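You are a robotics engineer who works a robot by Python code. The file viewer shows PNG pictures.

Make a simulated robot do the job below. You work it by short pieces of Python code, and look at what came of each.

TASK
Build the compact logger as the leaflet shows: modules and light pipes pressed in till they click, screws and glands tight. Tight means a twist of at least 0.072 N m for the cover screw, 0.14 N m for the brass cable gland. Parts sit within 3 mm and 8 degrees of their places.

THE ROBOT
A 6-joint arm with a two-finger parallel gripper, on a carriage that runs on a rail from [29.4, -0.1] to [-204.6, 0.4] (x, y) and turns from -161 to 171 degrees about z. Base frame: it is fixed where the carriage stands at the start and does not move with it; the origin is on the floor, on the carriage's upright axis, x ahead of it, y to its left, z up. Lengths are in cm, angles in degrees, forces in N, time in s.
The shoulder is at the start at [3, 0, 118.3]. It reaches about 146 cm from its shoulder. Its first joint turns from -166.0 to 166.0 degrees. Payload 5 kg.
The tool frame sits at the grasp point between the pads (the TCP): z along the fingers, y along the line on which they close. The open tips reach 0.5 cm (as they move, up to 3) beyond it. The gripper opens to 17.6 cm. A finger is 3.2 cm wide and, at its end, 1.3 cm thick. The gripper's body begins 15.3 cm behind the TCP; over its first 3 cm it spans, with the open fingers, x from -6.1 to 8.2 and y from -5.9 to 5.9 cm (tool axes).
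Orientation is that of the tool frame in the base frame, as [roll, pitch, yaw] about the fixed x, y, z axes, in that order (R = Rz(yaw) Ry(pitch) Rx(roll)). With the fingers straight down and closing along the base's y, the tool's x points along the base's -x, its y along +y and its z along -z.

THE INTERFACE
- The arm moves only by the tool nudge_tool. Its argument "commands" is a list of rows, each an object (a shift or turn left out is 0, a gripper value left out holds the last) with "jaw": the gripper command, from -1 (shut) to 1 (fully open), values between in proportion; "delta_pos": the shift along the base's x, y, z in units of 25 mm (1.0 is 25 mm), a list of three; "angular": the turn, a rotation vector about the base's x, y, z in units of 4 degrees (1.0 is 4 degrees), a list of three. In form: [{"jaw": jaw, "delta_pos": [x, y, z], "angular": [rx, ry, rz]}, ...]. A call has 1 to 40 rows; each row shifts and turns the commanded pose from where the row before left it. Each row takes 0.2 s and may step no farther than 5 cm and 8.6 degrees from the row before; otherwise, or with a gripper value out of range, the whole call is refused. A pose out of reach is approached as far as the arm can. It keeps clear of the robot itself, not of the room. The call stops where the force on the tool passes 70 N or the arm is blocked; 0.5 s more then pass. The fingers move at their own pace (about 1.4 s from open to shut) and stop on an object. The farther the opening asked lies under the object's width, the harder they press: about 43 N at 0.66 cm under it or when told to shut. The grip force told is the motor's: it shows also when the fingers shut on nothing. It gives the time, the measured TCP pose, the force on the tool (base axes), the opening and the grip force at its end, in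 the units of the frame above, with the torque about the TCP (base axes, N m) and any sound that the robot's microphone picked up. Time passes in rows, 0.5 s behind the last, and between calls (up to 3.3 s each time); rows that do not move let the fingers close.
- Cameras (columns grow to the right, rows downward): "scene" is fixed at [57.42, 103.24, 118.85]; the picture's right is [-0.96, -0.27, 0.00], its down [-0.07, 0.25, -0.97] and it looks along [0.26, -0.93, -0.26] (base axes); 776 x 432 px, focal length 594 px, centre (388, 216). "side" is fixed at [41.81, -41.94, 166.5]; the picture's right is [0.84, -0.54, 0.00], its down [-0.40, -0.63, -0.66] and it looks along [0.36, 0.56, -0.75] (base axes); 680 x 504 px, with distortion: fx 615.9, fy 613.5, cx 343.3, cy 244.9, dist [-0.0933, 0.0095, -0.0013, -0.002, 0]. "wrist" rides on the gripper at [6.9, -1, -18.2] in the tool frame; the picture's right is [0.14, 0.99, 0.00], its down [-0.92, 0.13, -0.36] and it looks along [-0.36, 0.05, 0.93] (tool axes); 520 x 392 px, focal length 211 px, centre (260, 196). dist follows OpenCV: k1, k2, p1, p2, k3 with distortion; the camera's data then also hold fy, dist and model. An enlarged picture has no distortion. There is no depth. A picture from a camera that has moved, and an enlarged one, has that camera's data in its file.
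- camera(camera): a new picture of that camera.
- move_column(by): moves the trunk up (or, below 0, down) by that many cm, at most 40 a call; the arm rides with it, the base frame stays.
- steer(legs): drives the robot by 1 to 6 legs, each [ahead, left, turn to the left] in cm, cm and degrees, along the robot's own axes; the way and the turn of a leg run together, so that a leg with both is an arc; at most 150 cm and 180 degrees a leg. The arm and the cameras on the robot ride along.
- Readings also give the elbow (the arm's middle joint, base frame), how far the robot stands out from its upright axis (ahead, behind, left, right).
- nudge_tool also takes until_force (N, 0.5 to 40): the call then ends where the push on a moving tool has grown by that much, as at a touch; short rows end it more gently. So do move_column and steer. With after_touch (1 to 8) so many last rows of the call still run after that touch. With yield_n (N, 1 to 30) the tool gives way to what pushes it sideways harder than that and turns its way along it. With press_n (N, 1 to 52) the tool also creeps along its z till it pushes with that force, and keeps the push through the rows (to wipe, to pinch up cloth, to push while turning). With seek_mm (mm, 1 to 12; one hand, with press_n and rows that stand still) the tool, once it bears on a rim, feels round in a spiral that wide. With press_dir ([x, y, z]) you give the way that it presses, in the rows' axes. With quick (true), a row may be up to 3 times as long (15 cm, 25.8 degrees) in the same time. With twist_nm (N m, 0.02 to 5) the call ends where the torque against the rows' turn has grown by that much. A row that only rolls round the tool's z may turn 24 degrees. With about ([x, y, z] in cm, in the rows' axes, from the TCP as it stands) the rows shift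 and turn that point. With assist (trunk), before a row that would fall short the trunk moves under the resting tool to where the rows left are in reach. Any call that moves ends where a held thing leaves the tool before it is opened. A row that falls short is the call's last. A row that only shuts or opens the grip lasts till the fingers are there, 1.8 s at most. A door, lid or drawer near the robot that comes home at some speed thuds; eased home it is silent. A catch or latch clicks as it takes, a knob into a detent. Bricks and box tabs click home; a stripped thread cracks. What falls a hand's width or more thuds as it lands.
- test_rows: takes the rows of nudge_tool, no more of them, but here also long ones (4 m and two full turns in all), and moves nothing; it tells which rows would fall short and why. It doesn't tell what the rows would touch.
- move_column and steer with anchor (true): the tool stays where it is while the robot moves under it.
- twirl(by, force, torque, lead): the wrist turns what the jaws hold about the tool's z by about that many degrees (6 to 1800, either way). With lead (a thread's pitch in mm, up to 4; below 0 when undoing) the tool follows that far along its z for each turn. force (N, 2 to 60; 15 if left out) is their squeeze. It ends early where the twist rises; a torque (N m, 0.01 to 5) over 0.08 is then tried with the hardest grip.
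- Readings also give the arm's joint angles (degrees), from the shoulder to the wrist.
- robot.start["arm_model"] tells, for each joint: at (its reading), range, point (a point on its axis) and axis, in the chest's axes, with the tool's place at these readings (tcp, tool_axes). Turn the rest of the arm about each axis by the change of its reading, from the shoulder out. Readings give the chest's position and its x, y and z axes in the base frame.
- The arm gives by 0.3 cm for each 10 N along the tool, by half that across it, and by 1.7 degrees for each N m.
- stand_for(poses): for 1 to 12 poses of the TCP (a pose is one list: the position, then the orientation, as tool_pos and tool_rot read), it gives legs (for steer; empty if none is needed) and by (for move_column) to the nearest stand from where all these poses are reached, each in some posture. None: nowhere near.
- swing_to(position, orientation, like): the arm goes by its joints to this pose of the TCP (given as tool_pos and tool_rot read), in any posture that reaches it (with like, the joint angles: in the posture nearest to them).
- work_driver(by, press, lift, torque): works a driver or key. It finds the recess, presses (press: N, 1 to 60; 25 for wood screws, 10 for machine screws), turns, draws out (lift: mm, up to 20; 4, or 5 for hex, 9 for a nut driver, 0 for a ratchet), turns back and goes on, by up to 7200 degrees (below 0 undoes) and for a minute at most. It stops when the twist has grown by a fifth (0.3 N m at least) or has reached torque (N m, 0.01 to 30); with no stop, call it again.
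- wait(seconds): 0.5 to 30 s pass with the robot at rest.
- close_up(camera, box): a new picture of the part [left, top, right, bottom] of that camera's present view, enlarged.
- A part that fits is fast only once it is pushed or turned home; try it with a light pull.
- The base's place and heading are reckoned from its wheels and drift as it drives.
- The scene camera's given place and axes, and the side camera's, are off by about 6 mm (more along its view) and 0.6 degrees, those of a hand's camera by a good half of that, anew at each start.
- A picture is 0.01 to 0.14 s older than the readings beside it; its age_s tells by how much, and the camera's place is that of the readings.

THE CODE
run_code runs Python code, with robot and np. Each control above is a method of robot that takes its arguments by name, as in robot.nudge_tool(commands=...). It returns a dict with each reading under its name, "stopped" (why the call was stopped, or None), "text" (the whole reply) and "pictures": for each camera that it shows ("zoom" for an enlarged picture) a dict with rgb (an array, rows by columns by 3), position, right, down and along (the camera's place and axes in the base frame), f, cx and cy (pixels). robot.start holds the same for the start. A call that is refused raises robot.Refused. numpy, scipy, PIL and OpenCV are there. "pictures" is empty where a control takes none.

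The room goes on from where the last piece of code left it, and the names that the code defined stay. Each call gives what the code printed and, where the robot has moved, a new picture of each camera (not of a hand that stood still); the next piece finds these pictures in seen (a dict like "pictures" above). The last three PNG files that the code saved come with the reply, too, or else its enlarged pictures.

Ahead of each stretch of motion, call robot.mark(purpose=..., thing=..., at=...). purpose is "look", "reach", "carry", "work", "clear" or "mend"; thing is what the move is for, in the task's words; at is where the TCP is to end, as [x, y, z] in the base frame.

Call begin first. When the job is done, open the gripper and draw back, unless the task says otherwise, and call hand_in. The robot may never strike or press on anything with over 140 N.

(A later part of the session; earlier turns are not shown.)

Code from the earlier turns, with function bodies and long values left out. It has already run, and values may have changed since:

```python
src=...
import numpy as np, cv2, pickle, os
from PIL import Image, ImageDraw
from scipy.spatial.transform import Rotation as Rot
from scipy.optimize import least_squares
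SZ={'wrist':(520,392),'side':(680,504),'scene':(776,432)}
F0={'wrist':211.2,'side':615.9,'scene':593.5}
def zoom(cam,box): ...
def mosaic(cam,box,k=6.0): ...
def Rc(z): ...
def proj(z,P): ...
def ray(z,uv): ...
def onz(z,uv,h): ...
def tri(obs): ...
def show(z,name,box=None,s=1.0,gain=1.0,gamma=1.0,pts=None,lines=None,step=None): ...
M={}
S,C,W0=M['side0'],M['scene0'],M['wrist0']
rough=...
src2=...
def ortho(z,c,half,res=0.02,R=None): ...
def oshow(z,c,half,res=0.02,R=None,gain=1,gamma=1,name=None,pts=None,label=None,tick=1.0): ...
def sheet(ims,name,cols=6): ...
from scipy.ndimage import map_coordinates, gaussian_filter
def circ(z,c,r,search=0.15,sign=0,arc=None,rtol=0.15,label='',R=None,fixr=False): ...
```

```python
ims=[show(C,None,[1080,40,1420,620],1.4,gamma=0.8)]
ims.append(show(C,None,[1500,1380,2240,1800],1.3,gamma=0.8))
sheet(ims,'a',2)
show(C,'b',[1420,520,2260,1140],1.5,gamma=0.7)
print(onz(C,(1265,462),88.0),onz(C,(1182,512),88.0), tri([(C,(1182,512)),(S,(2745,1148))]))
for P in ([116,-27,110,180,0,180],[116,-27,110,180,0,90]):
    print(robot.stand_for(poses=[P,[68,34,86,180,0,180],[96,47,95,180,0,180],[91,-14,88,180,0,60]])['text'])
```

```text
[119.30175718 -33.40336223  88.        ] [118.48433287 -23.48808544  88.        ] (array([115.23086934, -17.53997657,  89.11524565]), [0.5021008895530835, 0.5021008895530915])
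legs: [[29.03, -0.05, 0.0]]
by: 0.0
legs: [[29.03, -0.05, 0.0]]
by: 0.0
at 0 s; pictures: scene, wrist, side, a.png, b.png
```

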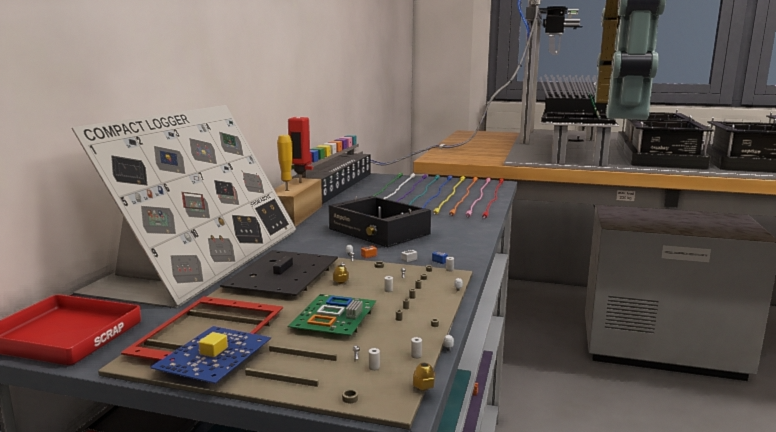

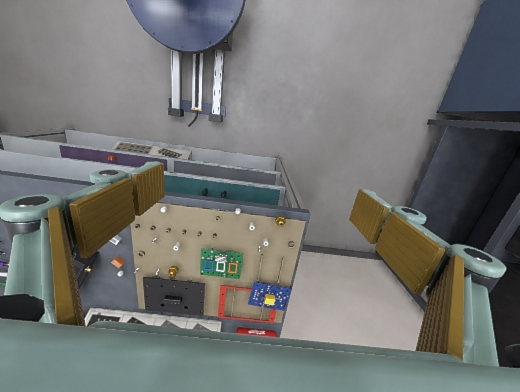

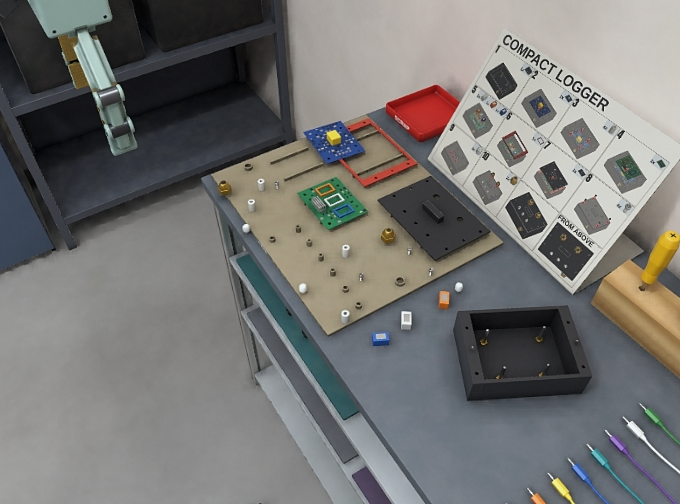

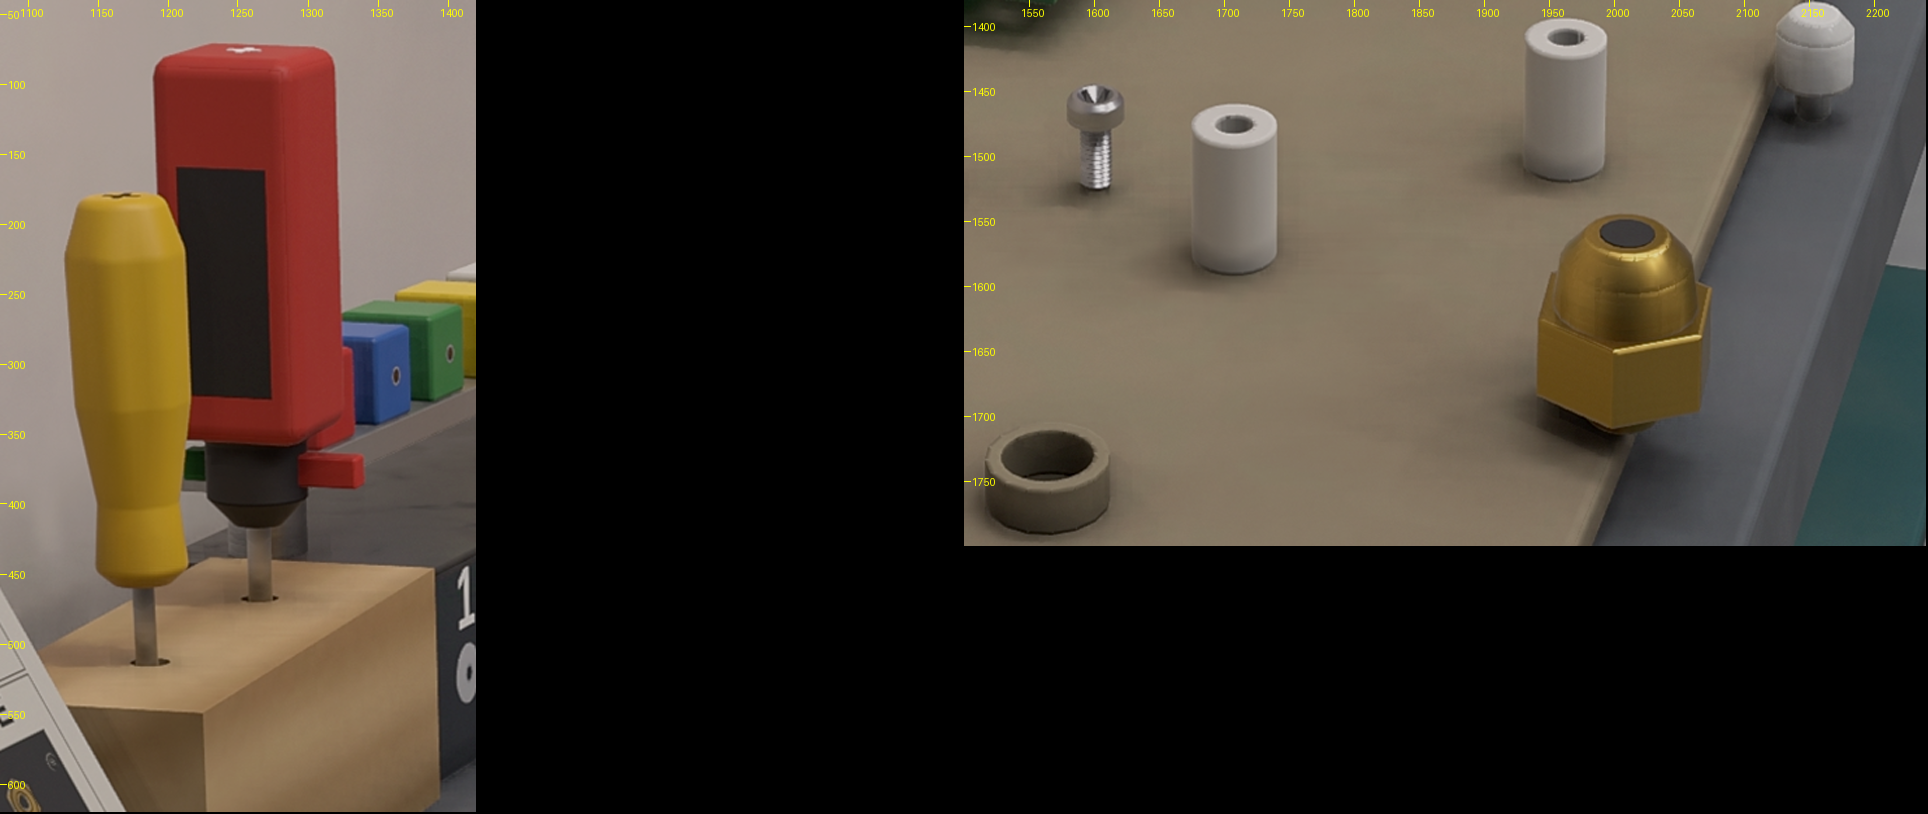

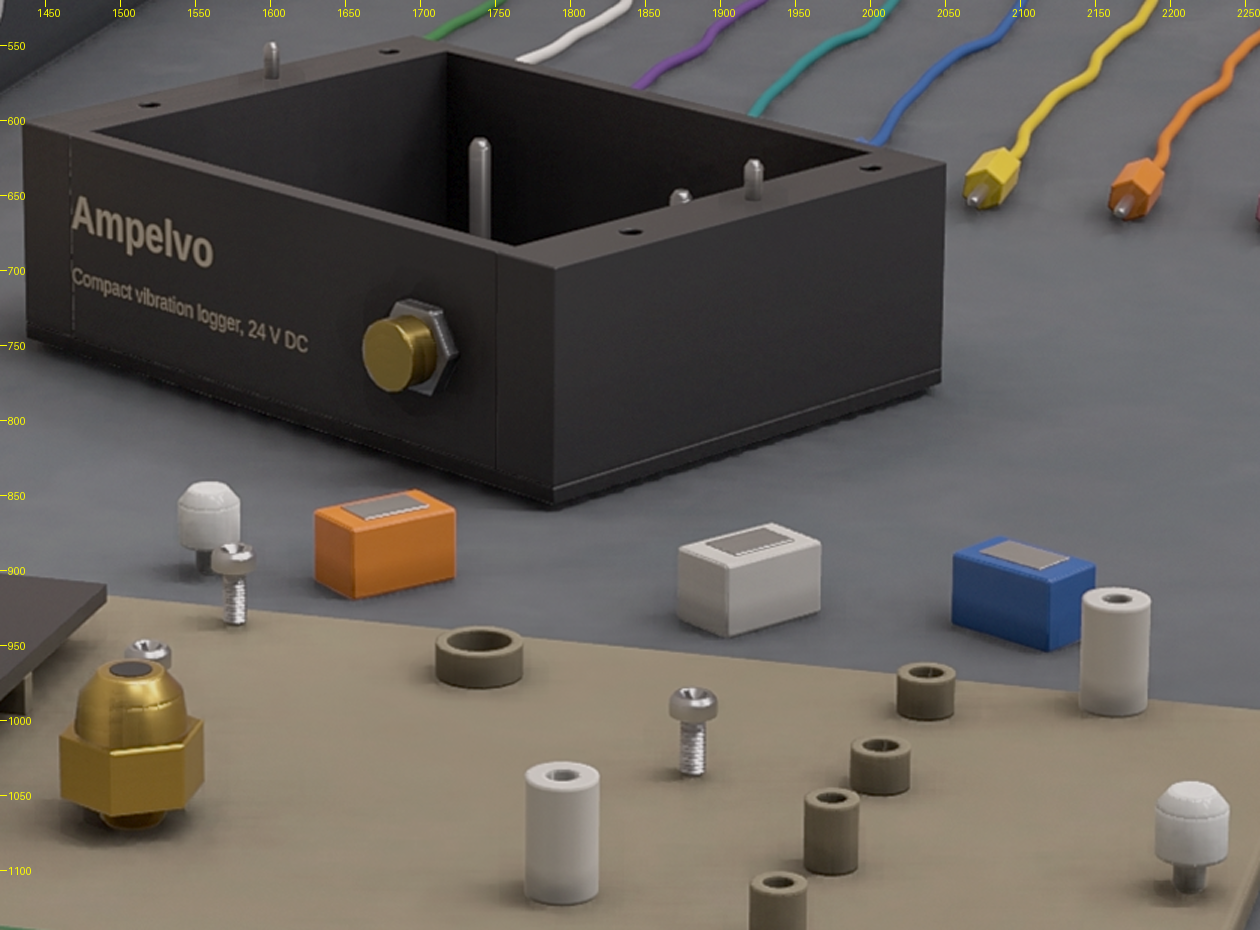

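```python
src3 = r'''
LOG=[]
def RT(rot): return Rot.from_euler('xyz',rot,degrees=True).as_matrix()
RD=RT([180,0,180])
def Rz(a): return Rot.from_euler('z',a,degrees=True).as_matrix()
def Rdown(psi): return Rz(psi)@RD
def psi_of(R): 
    Q=R@RD.T; return np.degrees(np.arctan2(Q[1,0]-Q[0,1],Q[0,0]+Q[1,1]))
def tilt_of(R): return np.degrees(np.array([R[0,2],R[1,2]]))
ST={}
def took(r,quiet=False):
    ST['r']=r; ST['p']=np.array(r['tool_pos'],float); ST['R']=RT(r['tool_rot']); ST['w']=r['grip_width']
    LOG.append({k:v for k,v in r.items() if k!='pictures'})
    if not quiet:
        print('t',r['t'],'pos',r['tool_pos'],'psi %.2f'%psi_of(ST['R']),'tilt',tilt_of(ST['R']).round(2),'F',r['ft_force'],'M',r['moment'],'w',r['grip_width'],'gf',r['grip_force'],'stop',r['stopped'])
        known=('t:','tool_pos','tool_rot','ft_force','moment','grip_width','grip_force','joint angles','elbow','trunk travel','robot x','stands out','chest')
        ex=[l for l in r['text'].split('\n') if not l.startswith(known)]
        if ex: print('   |',' | '.join(ex))
    return r
def jaw_of(w): return float(np.clip(w/17.6*2-1,-1,1))
'''
open('lib3.py','w').write(src3); exec(src3)
took(robot.start)
robot.mark(purpose='reach',thing='blue board',at=[71.2,37.5,114.0])
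r=took(robot.steer(legs=[[20,0,0]]))
print(r['text'])
M['wrist1']=mosaic('wrist',[20,120,320,300])
print({a:b for a,b in M['wrist1'].items() if a!='rgb'})
show(M['wrist1'],'a',s=0.7)
```

```text
t 0.0 pos [51.17, 37.53, 114.04] psi 0.00 tilt [-0.  0.] F [0.2, -0.6, 0.0] M [0.02, 0.0, 0.02] w 17.59 gf 0.1 stop None
t 1.8 pos [70.78, 37.37, 114.04] psi -0.10 tilt [0. 0.] F [0.2, 1.0, 0.9] M [0.04, 0.04, 0.02] w 17.59 gf 0.0 stop None
t: 1.8
tool_pos: [70.78, 37.37, 114.04]
tool_rot: [180.0, 0.0, 179.9]
ft_force: [0.2, 1.0, 0.9]
moment: [0.04, 0.04, 0.02]
grip_width: 17.59
grip_force: 0.0
joint angles: [-37.9, 18.9, 0.0, 117.5, 0.0, 43.6, 37.9]
elbow: [42.68, 15.48, 177.96]
trunk travel left (down, up): [-15.0, 20.0]
robot x, y, heading: [19.62, -0.11, -0.0]
stands out: [58.4, 247.2, 49.5, 24.7]
chest position: [19.72, -0.05, 118.31]
chest axes: [[1.0, -0.0018, -0.0001], [0.0018, 1.0, 0.0], [0.0001, 0.0, 1.0]]
{'position': array([ 63.73,  36.43, 132.2 ]), 'right': array([-1.371e-01,  9.906e-01,  6.000e-04]), 'down': array([0.9235, 0.1275, 0.3619]), 'along': array([ 0.3585,  0.05  , -0.9322]), 'f': 1267.1999999999998, 'cx': 1441.8921384149253, 'cy': 456.0788391006218, 'cam': 'wrist'}
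at 2 s; pictures: scene, wrist, side, a.png
```

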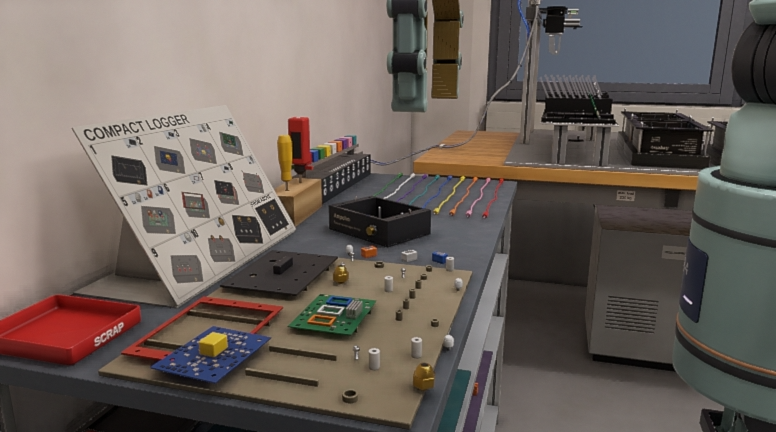

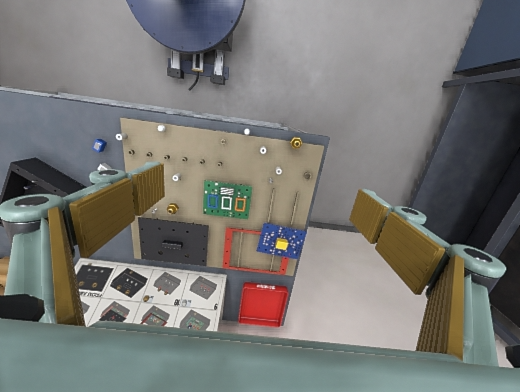

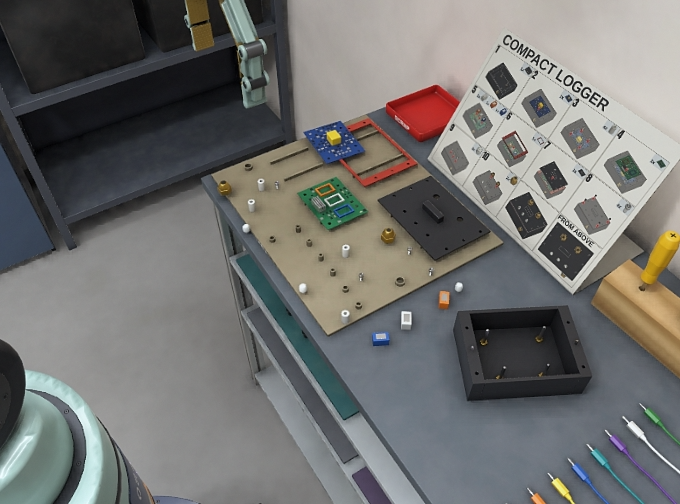

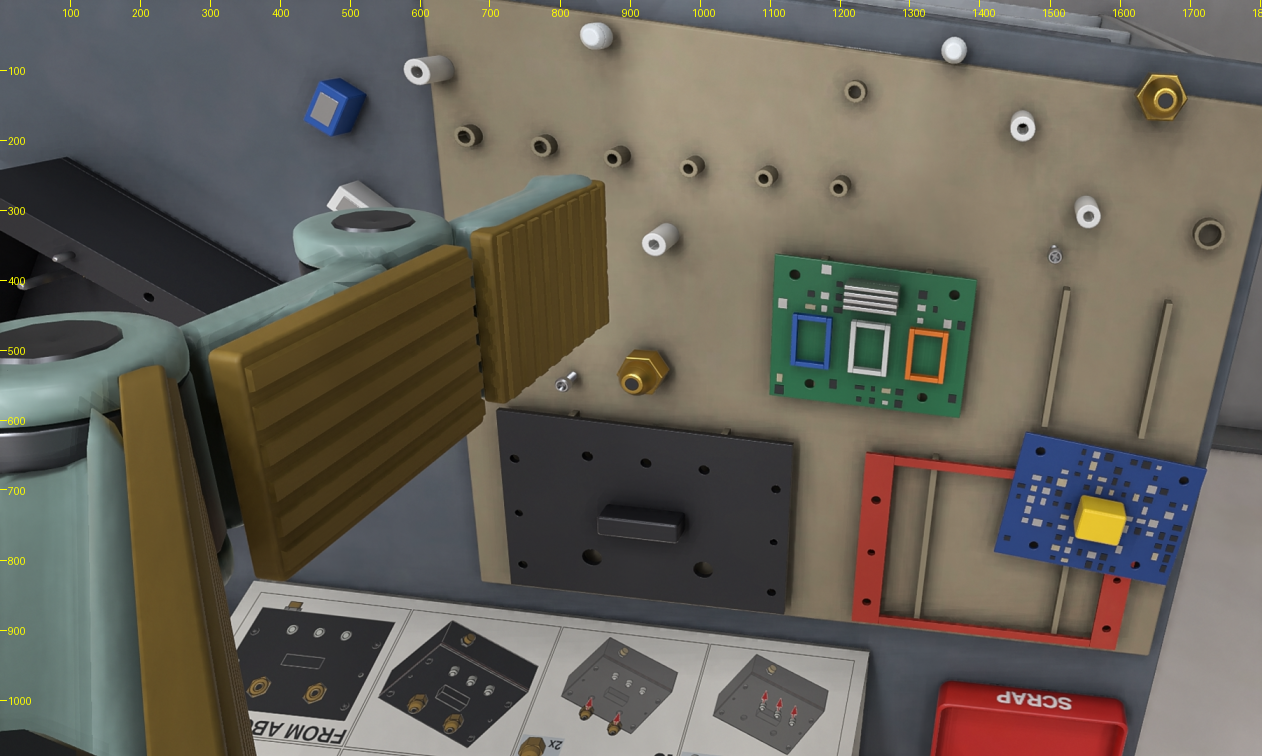

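```python
g1=mosaic('scene',[370,0,480,125]); g2=mosaic('side',[170,0,290,120])
sheet([show(g1,None,s=1.0,gamma=0.8),show(g2,None,s=1.0,gamma=0.8)],'a',2)
print(proj(g1,ST['p']),proj(g2,ST['p']))
```

```text
[444.85936161 608.76955033] [359.01097796 454.25129305]
at 2 s; pictures: a.png
```

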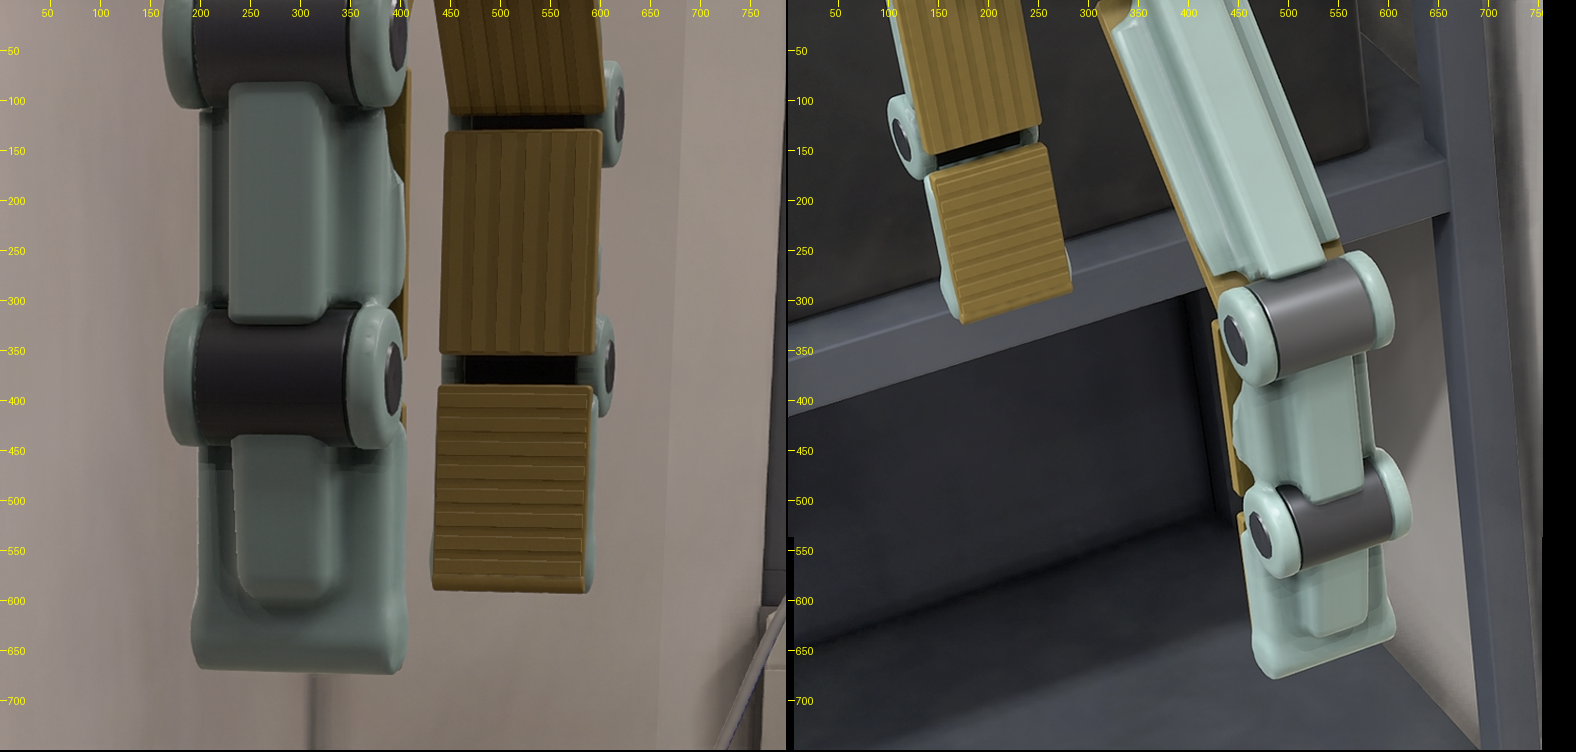

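```python
src4 = r'''
def plan(wps,vmax=4.4,wmax=8.0,acc=0.34,rad=4.0,p0=None,R0=None,w0=None,vend=None):
    """wps: list of (pos, R or psi or None, width or None). returns rows, end pos, end R, end width"""
    P=[np.array(ST['cp'] if p0 is None else p0,float)]; Rs=[ST['cR'] if R0 is None else R0]; Ws=[ST['cw'] if w0 is None else w0]
    psis=[ST['cpsi']]
    for p,R,w in wps:
        P.append(np.array(p,float))
        if R is None: Rs.append(Rs[-1]); psis.append(psis[-1])
        elif np.isscalar(R): Rs.append(Rz(R)@ST.get('Rbase',RD)); psis.append(R)
        else:
            Rs.append(R); a=psi_of(R); psis.append(a+360*np.round((psis[-1]-a)/360))
        Ws.append(Ws[-1] if w is None else w)
    X=[]
    for p,R,a,w in zip(P,Rs,psis,Ws):
        t=Rot.from_matrix(Rz(-a)@R@RD.T).as_rotvec(degrees=True)
        X.append(np.r_[p,a,t,w])
    X=np.array(X)
    def ln(d): return np.maximum(np.linalg.norm(d[...,:3],axis=-1)/vmax,np.linalg.norm(d[...,3:7],axis=-1)/wmax)
    pts=[X[0]]
    for i in range(1,len(X)-1):
        a,b,c=X[i-1],X[i],X[i+1]
        la=max(np.linalg.norm((b-a)[:3]),1e-6); lc=max(np.linalg.norm((c-b)[:3]),1e-6)
        rr=rad[i-1] if not np.isscalar(rad) else rad
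        A=b+(a-b)*min(rr/la,0.5); B=b+(c-b)*min(rr/lc,0.5)
        for t in np.linspace(0,1,12): pts.append((1-t)**2*A+2*t*(1-t)*b+t*t*B)
    pts.append(X[-1]); pts=np.array(pts)
    s=np.r_[0,np.cumsum(ln(np.diff(pts,axis=0))+1e-9)]; L=s[-1]
    n=1
    while True:
        k=np.arange(n); v=np.minimum(1,np.minimum((k+1)*acc,(n-k)*acc*(0.8 if vend is None else vend)))
        if v.sum()>=L: break
        n+=1
    ss=np.r_[0,np.cumsum(v*L/v.sum())]
    Y=np.stack([np.interp(ss,s,pts[:,j]) for j in range(8)],1); Y[-1]=X[-1]
    RR=[Rz(y[3])@Rot.from_rotvec(y[4:7],degrees=True).as_matrix()@RD for y in Y]
    rows=[]
    for i in range(1,len(Y)):
        rows.append({'jaw':jaw_of(Y[i,7]),'delta_pos':((Y[i,:3]-Y[i-1,:3])/2.5).tolist(),'angular':(Rot.from_matrix(RR[i]@RR[i-1].T).as_rotvec(degrees=True)/4).tolist()})
    return rows,P[-1],Rs[-1],Ws[-1],psis[-1]
def go(wps,quiet=False,kw={},**k):
    rows,p,R,w,a=plan(wps,**k)
    assert len(rows)<=40,len(rows)
    r=robot.nudge_tool(commands=rows,**kw); took(r,quiet)
    ST.update(cp=p,cR=R,cw=w,cpsi=a)
    if r['stopped']: print('STOPPED: command pose unknown'); sync()
    LOG[-1].update(cp=ST['cp'].copy(),cR=ST['cR'].copy(),cw=w)
    if not quiet: print('   rows',len(rows),'meas-cmd',(ST['p']-p).round(2))
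    return r
def sync():
    a=psi_of(ST['R']); ST.update(cp=ST['p'].copy(),cpsi=a+360*np.round((ST['cpsi']-a)/360))
def grip(w,n=1,quiet=False):
    r=took(robot.nudge_tool(commands=[{'jaw':jaw_of(w)}]*n),quiet); ST['cw']=w
    LOG[-1].update(cp=ST['cp'].copy(),cR=ST['cR'].copy(),cw=w)
    return r
def snap(name,cam,box):
    m=mosaic(cam,box); m.update(tp=ST['p'].copy(),tR=ST['R'].copy(),cp=ST['cp'].copy(),cR=ST['cR'].copy(),w=ST['w'],joints=ST['r']['joint angles'])
    M[name]=m; return m
def boxof(cam,P,margin=10):
    z=robot.start['pictures'][cam]; P=np.asarray(P,float).reshape(-1,3)
    q=(P-z['position'])@Rc(z); x=q[:,:2]/q[:,2:]
    if cam=='side':
        r2=(x**2).sum(1,keepdims=True); x=x*(1-0.0933*r2+0.0095*r2*r2)
    uv=x*z['f']+[z['cx'],z['cy']]
    W,H=SZ[cam]
    return [max(0,uv[:,0].min()-margin),max(0,uv[:,1].min()-margin),min(W,uv[:,0].max()+margin),min(H,uv[:,1].max()+margin)]
'''
open('lib4.py','w').write(src4); exec(src4)
ST.update(cp=ST['p'].copy(),cR=RD.copy(),cw=17.6,cpsi=0.0)
M['wrist1'].update(tp=ST['p'].copy(),tR=ST['R'].copy(),cp=ST['cp'].copy(),cR=RD.copy(),w=17.6)
print(tri([(M['wrist1'],(1572,745)),(W0,(1140,628))]))
rows=plan([([94.9,46.5,95],-5,4.8)])[0]
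print(len(rows)); print(robot.test_rows(commands=rows)['text'])
robot.mark(purpose='reach',thing='blue board',at=[94.9,46.5,87])
r=go([([94.9,46.5,95],-5,4.8)])
print(r['text'])
```

```text
(array([94.79001122, 46.65652476, 84.67417854]), [0.11175679778058864, 0.1117567977805884])
10
every row is in reach
t 4.4 pos [94.81, 46.51, 94.95] psi -4.90 tilt [-0.01 -0.1 ] F [0.4, -0.4, -0.4] M [0.02, -0.01, 0.0] w 4.76 gf 0.0 stop None
   | joints allow a turn about the tool's z of: [130.0, -210.0]
   rows 10 meas-cmd [-0.09  0.01 -0.05]
t: 4.4
tool_pos: [94.81, 46.51, 94.95]
tool_rot: [-179.9, 0.0, 175.1]
ft_force: [0.4, -0.4, -0.4]
moment: [0.02, -0.01, 0.0]
grip_width: 4.76
grip_force: 0.0
joint angles: [-33.0, 46.8, 0.0, 89.9, -0.2, 43.3, 37.9]
elbow: [65.25, 27.28, 159.64]
joints allow a turn about the tool's z of: [130.0, -210.0]
trunk travel left (down, up): [-15.0, 20.0]
robot x, y, heading: [19.98, 0.09, -0.0]
stands out: [82.3, 247.3, 53.6, 24.7]
chest position: [19.77, -0.05, 118.31]
chest axes: [[1.0, -0.0018, 0.0], [0.0018, 1.0, 0.0], [0.0, 0.0, 1.0]]
at 4 s; pictures: scene, wrist, side
```

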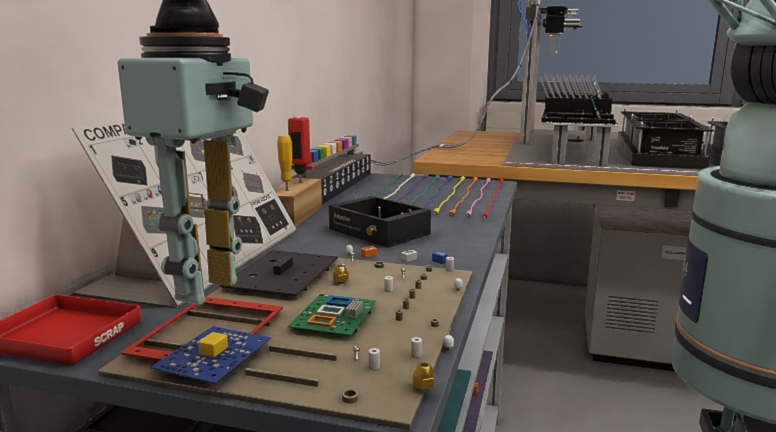

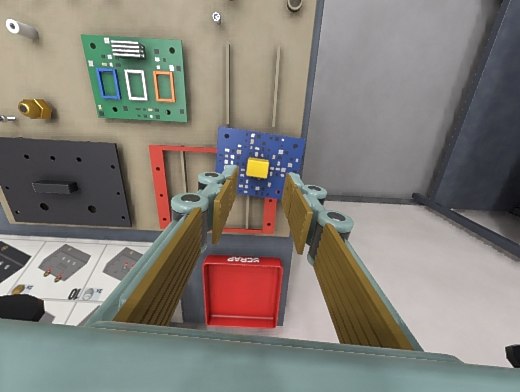

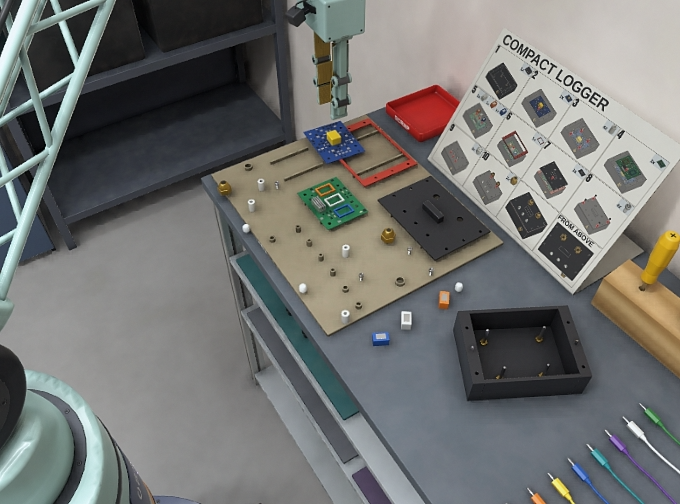

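```python
m=snap('wrist2','wrist',[0,0,360,260])
print({a:b for a,b in m.items() if a!='rgb'})
a=snap('scene2','scene',[110,50,290,390]); b=snap('side2','side',[280,0,400,170])
show(m,'a',s=0.65,gamma=0.8)
sheet([show(a,None,[200,700,950,1900],s=0.9,gamma=0.8),show(b,None,s=1.0,gamma=0.8)],'b',2)
```

```text
{'position': array([ 87.82,  46.25, 113.2 ]), 'right': array([-0.0537,  0.9986, -0.0031]), 'down': array([0.9301, 0.0511, 0.3636]), 'along': array([ 0.3632,  0.0167, -0.9316]), 'f': 1267.1999999999998, 'cx': 1560.2059001754105, 'cy': 1176.2069562429874, 'cam': 'wrist', 'tp': array([94.81, 46.51, 94.95]), 'tR': array([[-9.96345296e-01,  8.54167930e-02, -1.49080579e-04],
       [ 8.54169231e-02,  9.96343779e-01, -1.73894971e-03],
       [ 0.00000000e+00, -1.74532837e-03, -9.99998477e-01]]), 'cp': array([94.9, 46.5, 95. ]), 'cR': array([[-9.96194698e-01,  8.71557427e-02,  1.06735001e-17],
       [ 8.71557427e-02,  9.96194698e-01,  1.21998665e-16],
       [ 0.00000000e+00,  1.22464680e-16, -1.00000000e+00]]), 'w': 4.76, 'joints': [-33.0, 46.8, 0.0, 89.9, -0.2, 43.3, 37.9]}
at 4 s; pictures: a.png, b.png
```

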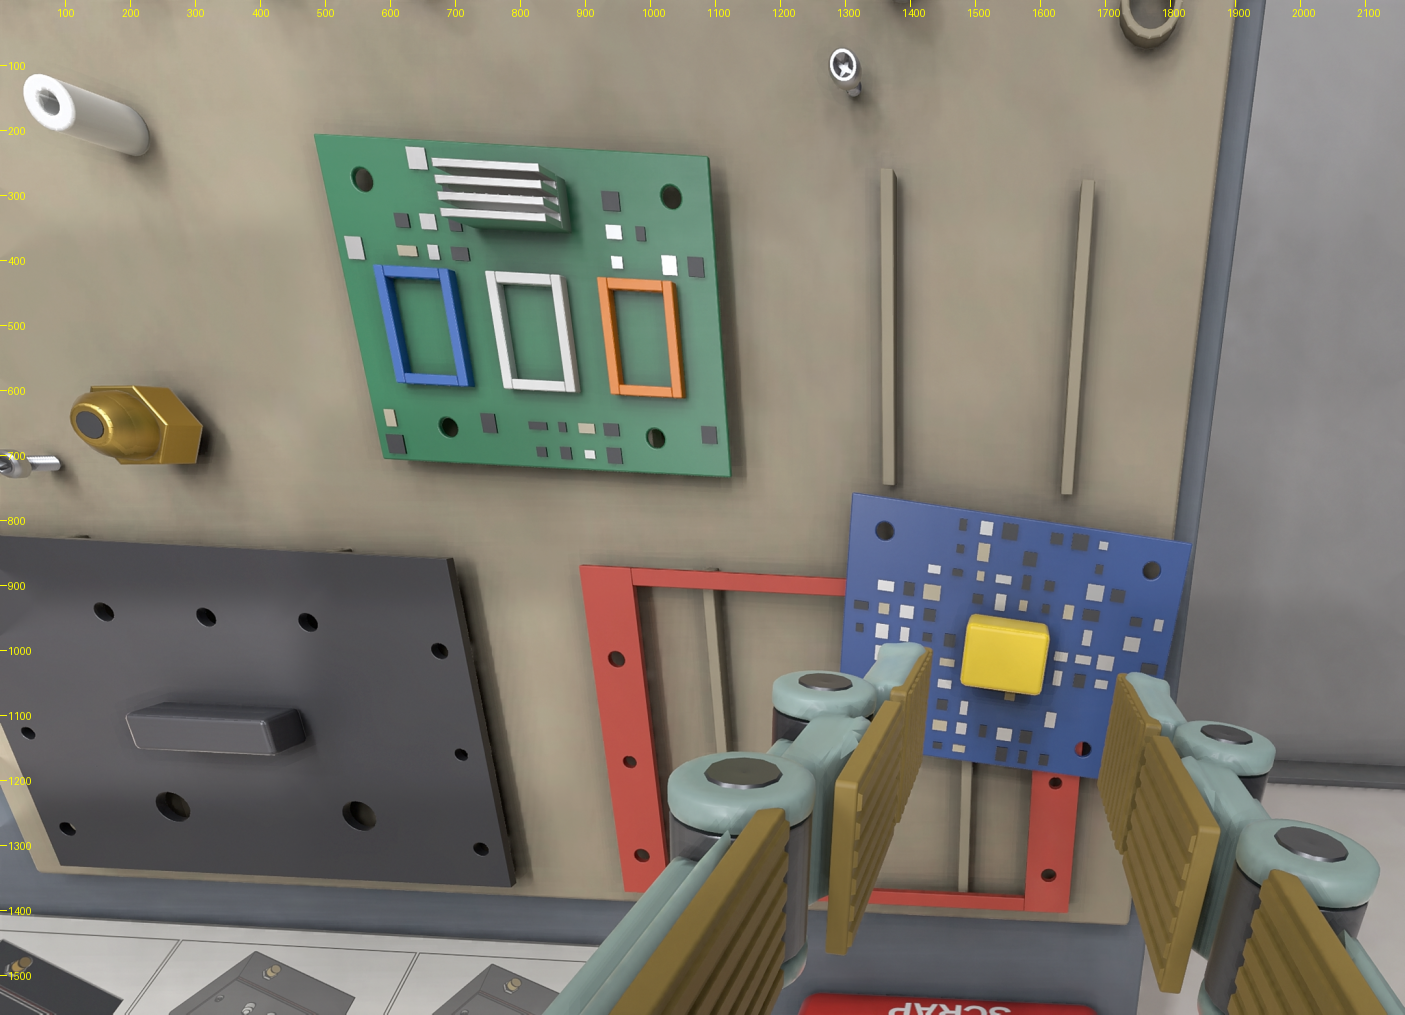

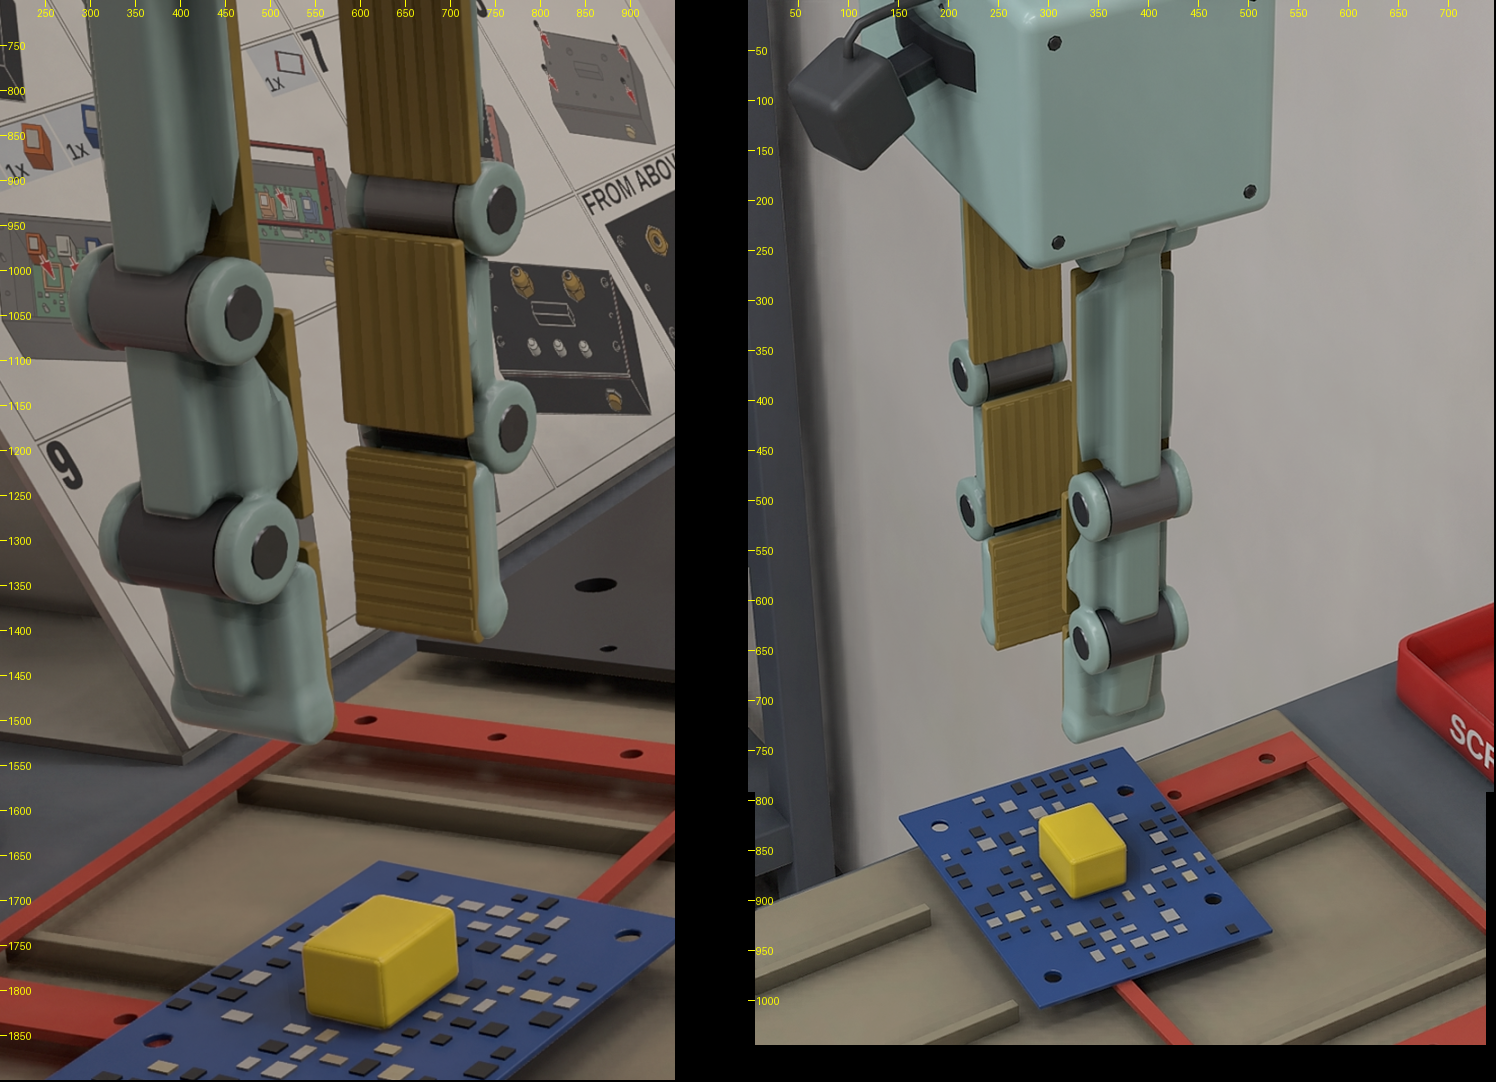

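```python
src5 = r'''
import scipy.sparse as sp
def rv(v): return Rot.from_rotvec(v,degrees=True).as_matrix()
CAL={'side':np.zeros(6),'scene':np.zeros(6),'he':np.zeros(6)}
DEV={}   # per wrist view deviation of the tool from its mean reading
PT={}; OBS={}
_w=robot.start['pictures']['wrist']
HE_R0=RD.T@Rc(_w); u,s_,vt=np.linalg.svd(HE_R0); HE_R0=u@vt
HE_P0=np.array([6.95,-0.93,-18.22])
FIX={}
for c_ in ('side','scene'):
    z_=robot.start['pictures'][c_]; u,s_,vt=np.linalg.svd(Rc(z_)); FIX[c_]=(z_['position'].copy(),u@vt)
def tool_meas(m):
    """mean of the two readings of the tool pose in a wrist picture"""
    u,s_,vt=np.linalg.svd(Rc(m)); R2=(u@vt)@HE_R0.T; p2=m['position']-m['tR']@HE_P0
    return (m['tp']+p2)/2, Rot.from_matrix([m['tR'],R2]).mean().as_matrix()
def toolpose(name,dev=None):
    m=M[name]
    if 'tm' not in m: m['tm']=tool_meas(m)
    p,R=m['tm']; d=DEV.get(name,np.zeros(6)) if dev is None else dev
    return p+d[:3], rv(d[3:])@R
def mk(m,p,R):
    o=dict(m); o.update(position=p,right=R[:,0],down=R[:,1],along=R[:,2]); return o
def he(cal=None):
    h=(cal or CAL)['he']; return HE_P0+h[:3], rv(h[3:])@HE_R0
def cor(name,cal=None,dev=None):
    cal=cal or CAL; m=M[name]
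    if m['cam']=='wrist':
        p,R=toolpose(name,dev); hp,hR=he(cal)
        return mk(m,p+R@hp,R@hR)
    p,R=FIX[m['cam']]; d=cal[m['cam']]
    return mk(m,p+R@d[:3],R@rv(d[3:]))
def intool(name):
    hp,hR=he(); return mk(M[name],hp,hR)
SIGDEV={}
def ba(extra=None,verbose=True,sig=0.5):
    pts=sorted({p for (v,p) in OBS}); views=sorted({v for (v,p) in OBS}); wv=[v for v in views if M[v]['cam']=='wrist']
    ip={p:i for i,p in enumerate(pts)}
    byv={v:([ip[p] for (vv,p) in OBS if vv==v],np.array([OBS[(vv,p)] for (vv,p) in OBS if vv==v])) for v in views}
    x0=np.r_[CAL['side'],CAL['scene'],CAL['he'],np.concatenate([DEV.get(v,np.zeros(6)) for v in wv]),np.concatenate([PT[p] for p in pts])]
    n0=18+6*len(wv)
    def unpack(x): return {'side':x[:6],'scene':x[6:12],'he':x[12:18]},{v:x[18+6*i:24+6*i] for i,v in enumerate(wv)},x[n0:].reshape(-1,3)
    P0=x0[n0:].copy()
    def f(x):
        cal,dev,P=unpack(x); res=[]
        for v in views:
            z=cor(v,cal,dev.get(v)); e=((proj(z,P[byv[v][0]])-byv[v][1])/sig).ravel()
            res.append(np.sign(e)*np.sqrt(4*np.log1p(e*e/4)))
        for c in ('side','scene'): res.append(cal[c]/[.6,.6,1.2,.6,.6,.6])
        res.append(cal['he']/[.35,.35,.35,.35,.35,.35])
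        for v in wv: res.append(dev[v]/SIGDEV.get(v,np.array([.04,.04,.04,.08,.08,.08])))
        res.append((x[n0:]-P0)/20)
        if extra: res.append(extra(cal,dev,{p:P[i] for p,i in ip.items()}))
        return np.concatenate(res)
    s=least_squares(f,x0,method='trf',x_scale=0.1,max_nfev=40)
    cal,dev,P=unpack(s.x); CAL.update({k:v.copy() for k,v in cal.items()}); DEV.update({k:v.copy() for k,v in dev.items()})
    for p,i in ip.items(): PT[p]=P[i].copy()
    if verbose:
        cov=np.linalg.inv(s.jac.T@s.jac); sd=np.sqrt(np.diag(cov))
        for i,k in enumerate(CAL): print(k,CAL[k].round(3),'sd',sd[6*i:6*i+6].round(2))
        for v in views:
            e=np.linalg.norm(proj(cor(v),P[byv[v][0]])-byv[v][1],axis=1)
            bad=[(pts[i],round(float(q),1)) for i,q in zip(byv[v][0],e) if q>2]
            print(v,len(e),'med %.2f'%np.median(e),bad,DEV[v].round(3) if v in DEV else '')
def pnp(name,obs,verbose=True,sig=0.6):
    """pose of a wrist view from known points"""
    P=np.array([PT[k] for k in obs]); U=np.array([obs[k] for k in obs])
    def f(d):
        e=((proj(cor(name,None,d),P)-U)/sig).ravel()
        return np.r_[np.sign(e)*np.sqrt(4*np.log1p(e*e/4)),d/np.array([.05,.05,.05,.1,.1,.1])]
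    s=least_squares(f,np.zeros(6),x_scale=0.1); DEV[name]=s.x
    e=np.linalg.norm(proj(cor(name),P)-U,axis=1)
    if verbose: print('pnp',name,s.x.round(3),dict(zip(obs,e.round(1))))
    return s.x
RAD={}; SGN={}
def detect(name,keys,search=0.1,store=True,out='d',cols=10,**kw):
    z=cor(name); H,W=z['rgb'].shape[:2]; ims=[]; o={}
    for k in keys:
        uv=proj(z,PT[k])
        if not(15<uv[0]<W-15 and 15<uv[1]<H-15) or (PT[k]-z['position'])@z['along']<1: continue
        c,r_,im=circ(z,PT[k],RAD[k],search,SGN.get(k,1),label=k,**kw); ims.append(im); o[k]=proj(z,c)
    if store:
        for k in o: OBS[(name,k)]=o[k]
    if out and ims: sheet(ims,out,cols)
    return o,ims
'''
open('lib5.py','w').write(src5); exec(src5)
M['wrist0'].update(tp=np.array(robot.start['tool_pos']),tR=RD.copy(),cp=np.array(robot.start['tool_pos']),cR=RD.copy(),w=17.6)
SIGDEV['wrist0']=np.array([.4,.15,.05,.08,.08,.15])
w1={'cov_h1':(776,489),'cov_h2':(771,592),'cov_h3':(514,458),'cov_h4':(523,564),'cov_g1':(703,569),'cov_g2':(591,556),'gr_h1':(954,295),'gr_h2':(794,274),'bl_h1':(1184,481),'bl_h2':(1040,451),'gland1top':(1165,100),'gland2top':(631,384),'sp1top':(1088,215),'sp2top':(1022,128),'sp3top':(654,244),'sp4top':(417,71)}
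w2={'cov_h1':(439,650),'cov_h2':(481,849),'cov_g1':(359,815),'cov_g2':(173,806),'gr_h1':(671,196),'gr_h2':(362,179),'bl_h1':(1151,570),'bl_h2':(884,530),'gland2top':(89,424),'sp3top':(49,101)}
for k,v in rough.items():
    obs=[(n,uv) for n,uv in zip(('side0','scene0','wrist0'),v) if uv is not None]
    if len(obs)>1 and k!='yel_top':
        PT[k]=tri([(M[n],uv) for n,uv in obs])[0]
        for n,uv in obs: OBS[(n,k)]=np.array(uv,float)
for k,v in w1.items(): OBS[('wrist1',k)]=np.array(v)/0.7+0.5
for k,v in w2.items(): OBS[('wrist2',k)]=np.array(v)/0.65+0.5
ba(sig=1.5)
for k in PT: print(k,PT[k].round(2))
```

```text
side [-0.05   0.079 -0.508 -0.016 -0.131 -0.091] sd [0.38 0.43 0.39 0.2  0.16 0.22]
scene [ 0.368 -0.32  -0.163 -0.325  0.202 -0.269] sd [0.35 0.36 0.39 0.21 0.16 0.17]
he [-0.153  0.078  0.124  0.242 -0.281  0.294] sd [0.28 0.31 0.29 0.19 0.13 0.15]
scene0 19 med 0.59 [('gland2top', 2.0)] 
side0 19 med 0.84 [('gr_h1', 18.7), ('bl_h1', 20.3), ('bl_h2', 2.4), ('gland1top', 5.6)] 
wrist0 15 med 0.56 [] [-0.05  -0.08   0.006 -0.006 -0.019 -0.056]
wrist1 16 med 0.74 [] [ 0.003  0.006 -0.006 -0.006 -0.005 -0.026]
wrist2 10 med 0.42 [] [-0.001  0.001  0.    -0.     0.011  0.026]
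cov_h1 [96.01 25.73 84.02]
cov_h2 [104.04  25.72  83.98]
cov_h3 [96.    9.47 83.97]
cov_h4 [104.04   9.47  83.97]
cov_g1 [102.85  21.19  83.98]
cov_g2 [102.83  13.97  83.96]
gr_h1 [81.63 35.47 83.85]
gr_h2 [81.62 26.21 83.78]
bl_h1 [91.86 51.02 84.17]
bl_h2 [90.98 41.84 84.15]
gland1top [69.02 45.   85.79]
gland2top [88.87 17.52 85.68]
sp1top [75.67 42.23 85.07]
sp2top [71.46 38.04 85.1 ]
sp3top [80.46 18.72 85.03]
sp4top [72.74  6.67 84.96]
hs_h1 [86.15 -7.34 87.51]
hs_h2 [ 82.15 -14.37  87.6 ]
hs_h3 [100.36 -15.24  87.47]
at 4 s; pictures: none, as the robot has not moved
```

```python
oshow(cor('side0'),[87,29,83.95],(21,26),0.045,gamma=0.7,name='a',tick=2)
new={'cov_d1':(100.03,25.72,83.98,.225),'cov_d2':(100.03,9.47,83.97,.225),'cov_l1':(95.2,21.2,83.98,.3),'cov_l2':(95.2,17.6,83.98,.3),'cov_l3':(95.2,14.0,83.98,.3),
'gr_h3':(88.4,34.25,83.82,.28),'gr_h4':(88.4,27.45,83.82,.28),'bl_h3':(98.5,49.15,84.15,.28),'bl_h4':(97.85,42.4,84.15,.28),
'gk_h1':(96.0,32.05,83.9,.28),'gk_d1':(100.03,32.05,83.9,.225),'gk_h2':(104.04,32.05,83.9,.28),'gk_h3':(104.04,48.3,83.9,.28)}
for k,v in new.items(): PT[k]=np.array(v[:3]); RAD[k]=v[3]
for k in PT:
    if k.startswith(('cov_h','gr_h','bl_h','hs_h')): RAD[k]=0.28
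    if k.startswith('cov_g'): RAD[k]=0.62
    if k.startswith('gland'): RAD[k]=0.42
    if k.startswith('sp'): RAD[k]=0.27
PT['hs_h4']=PT['hs_h3']+PT['hs_h2']-PT['hs_h1']; RAD['hs_h4']=0.28
allims=[]
cand={}
for v in ('side0','scene0','wrist0','wrist1','wrist2'):
    o,ims=detect(v,list(RAD),search=0.16,store=False,out=None); cand[v]=o
    allims+=ims+[Image.new('RGB',(141,141))]*((-len(ims))%12)
sheet(allims[:72],'b',12); sheet(allims[72:],'c',12)
```

```text
at 4 s; pictures: a.png, b.png, c.png
```

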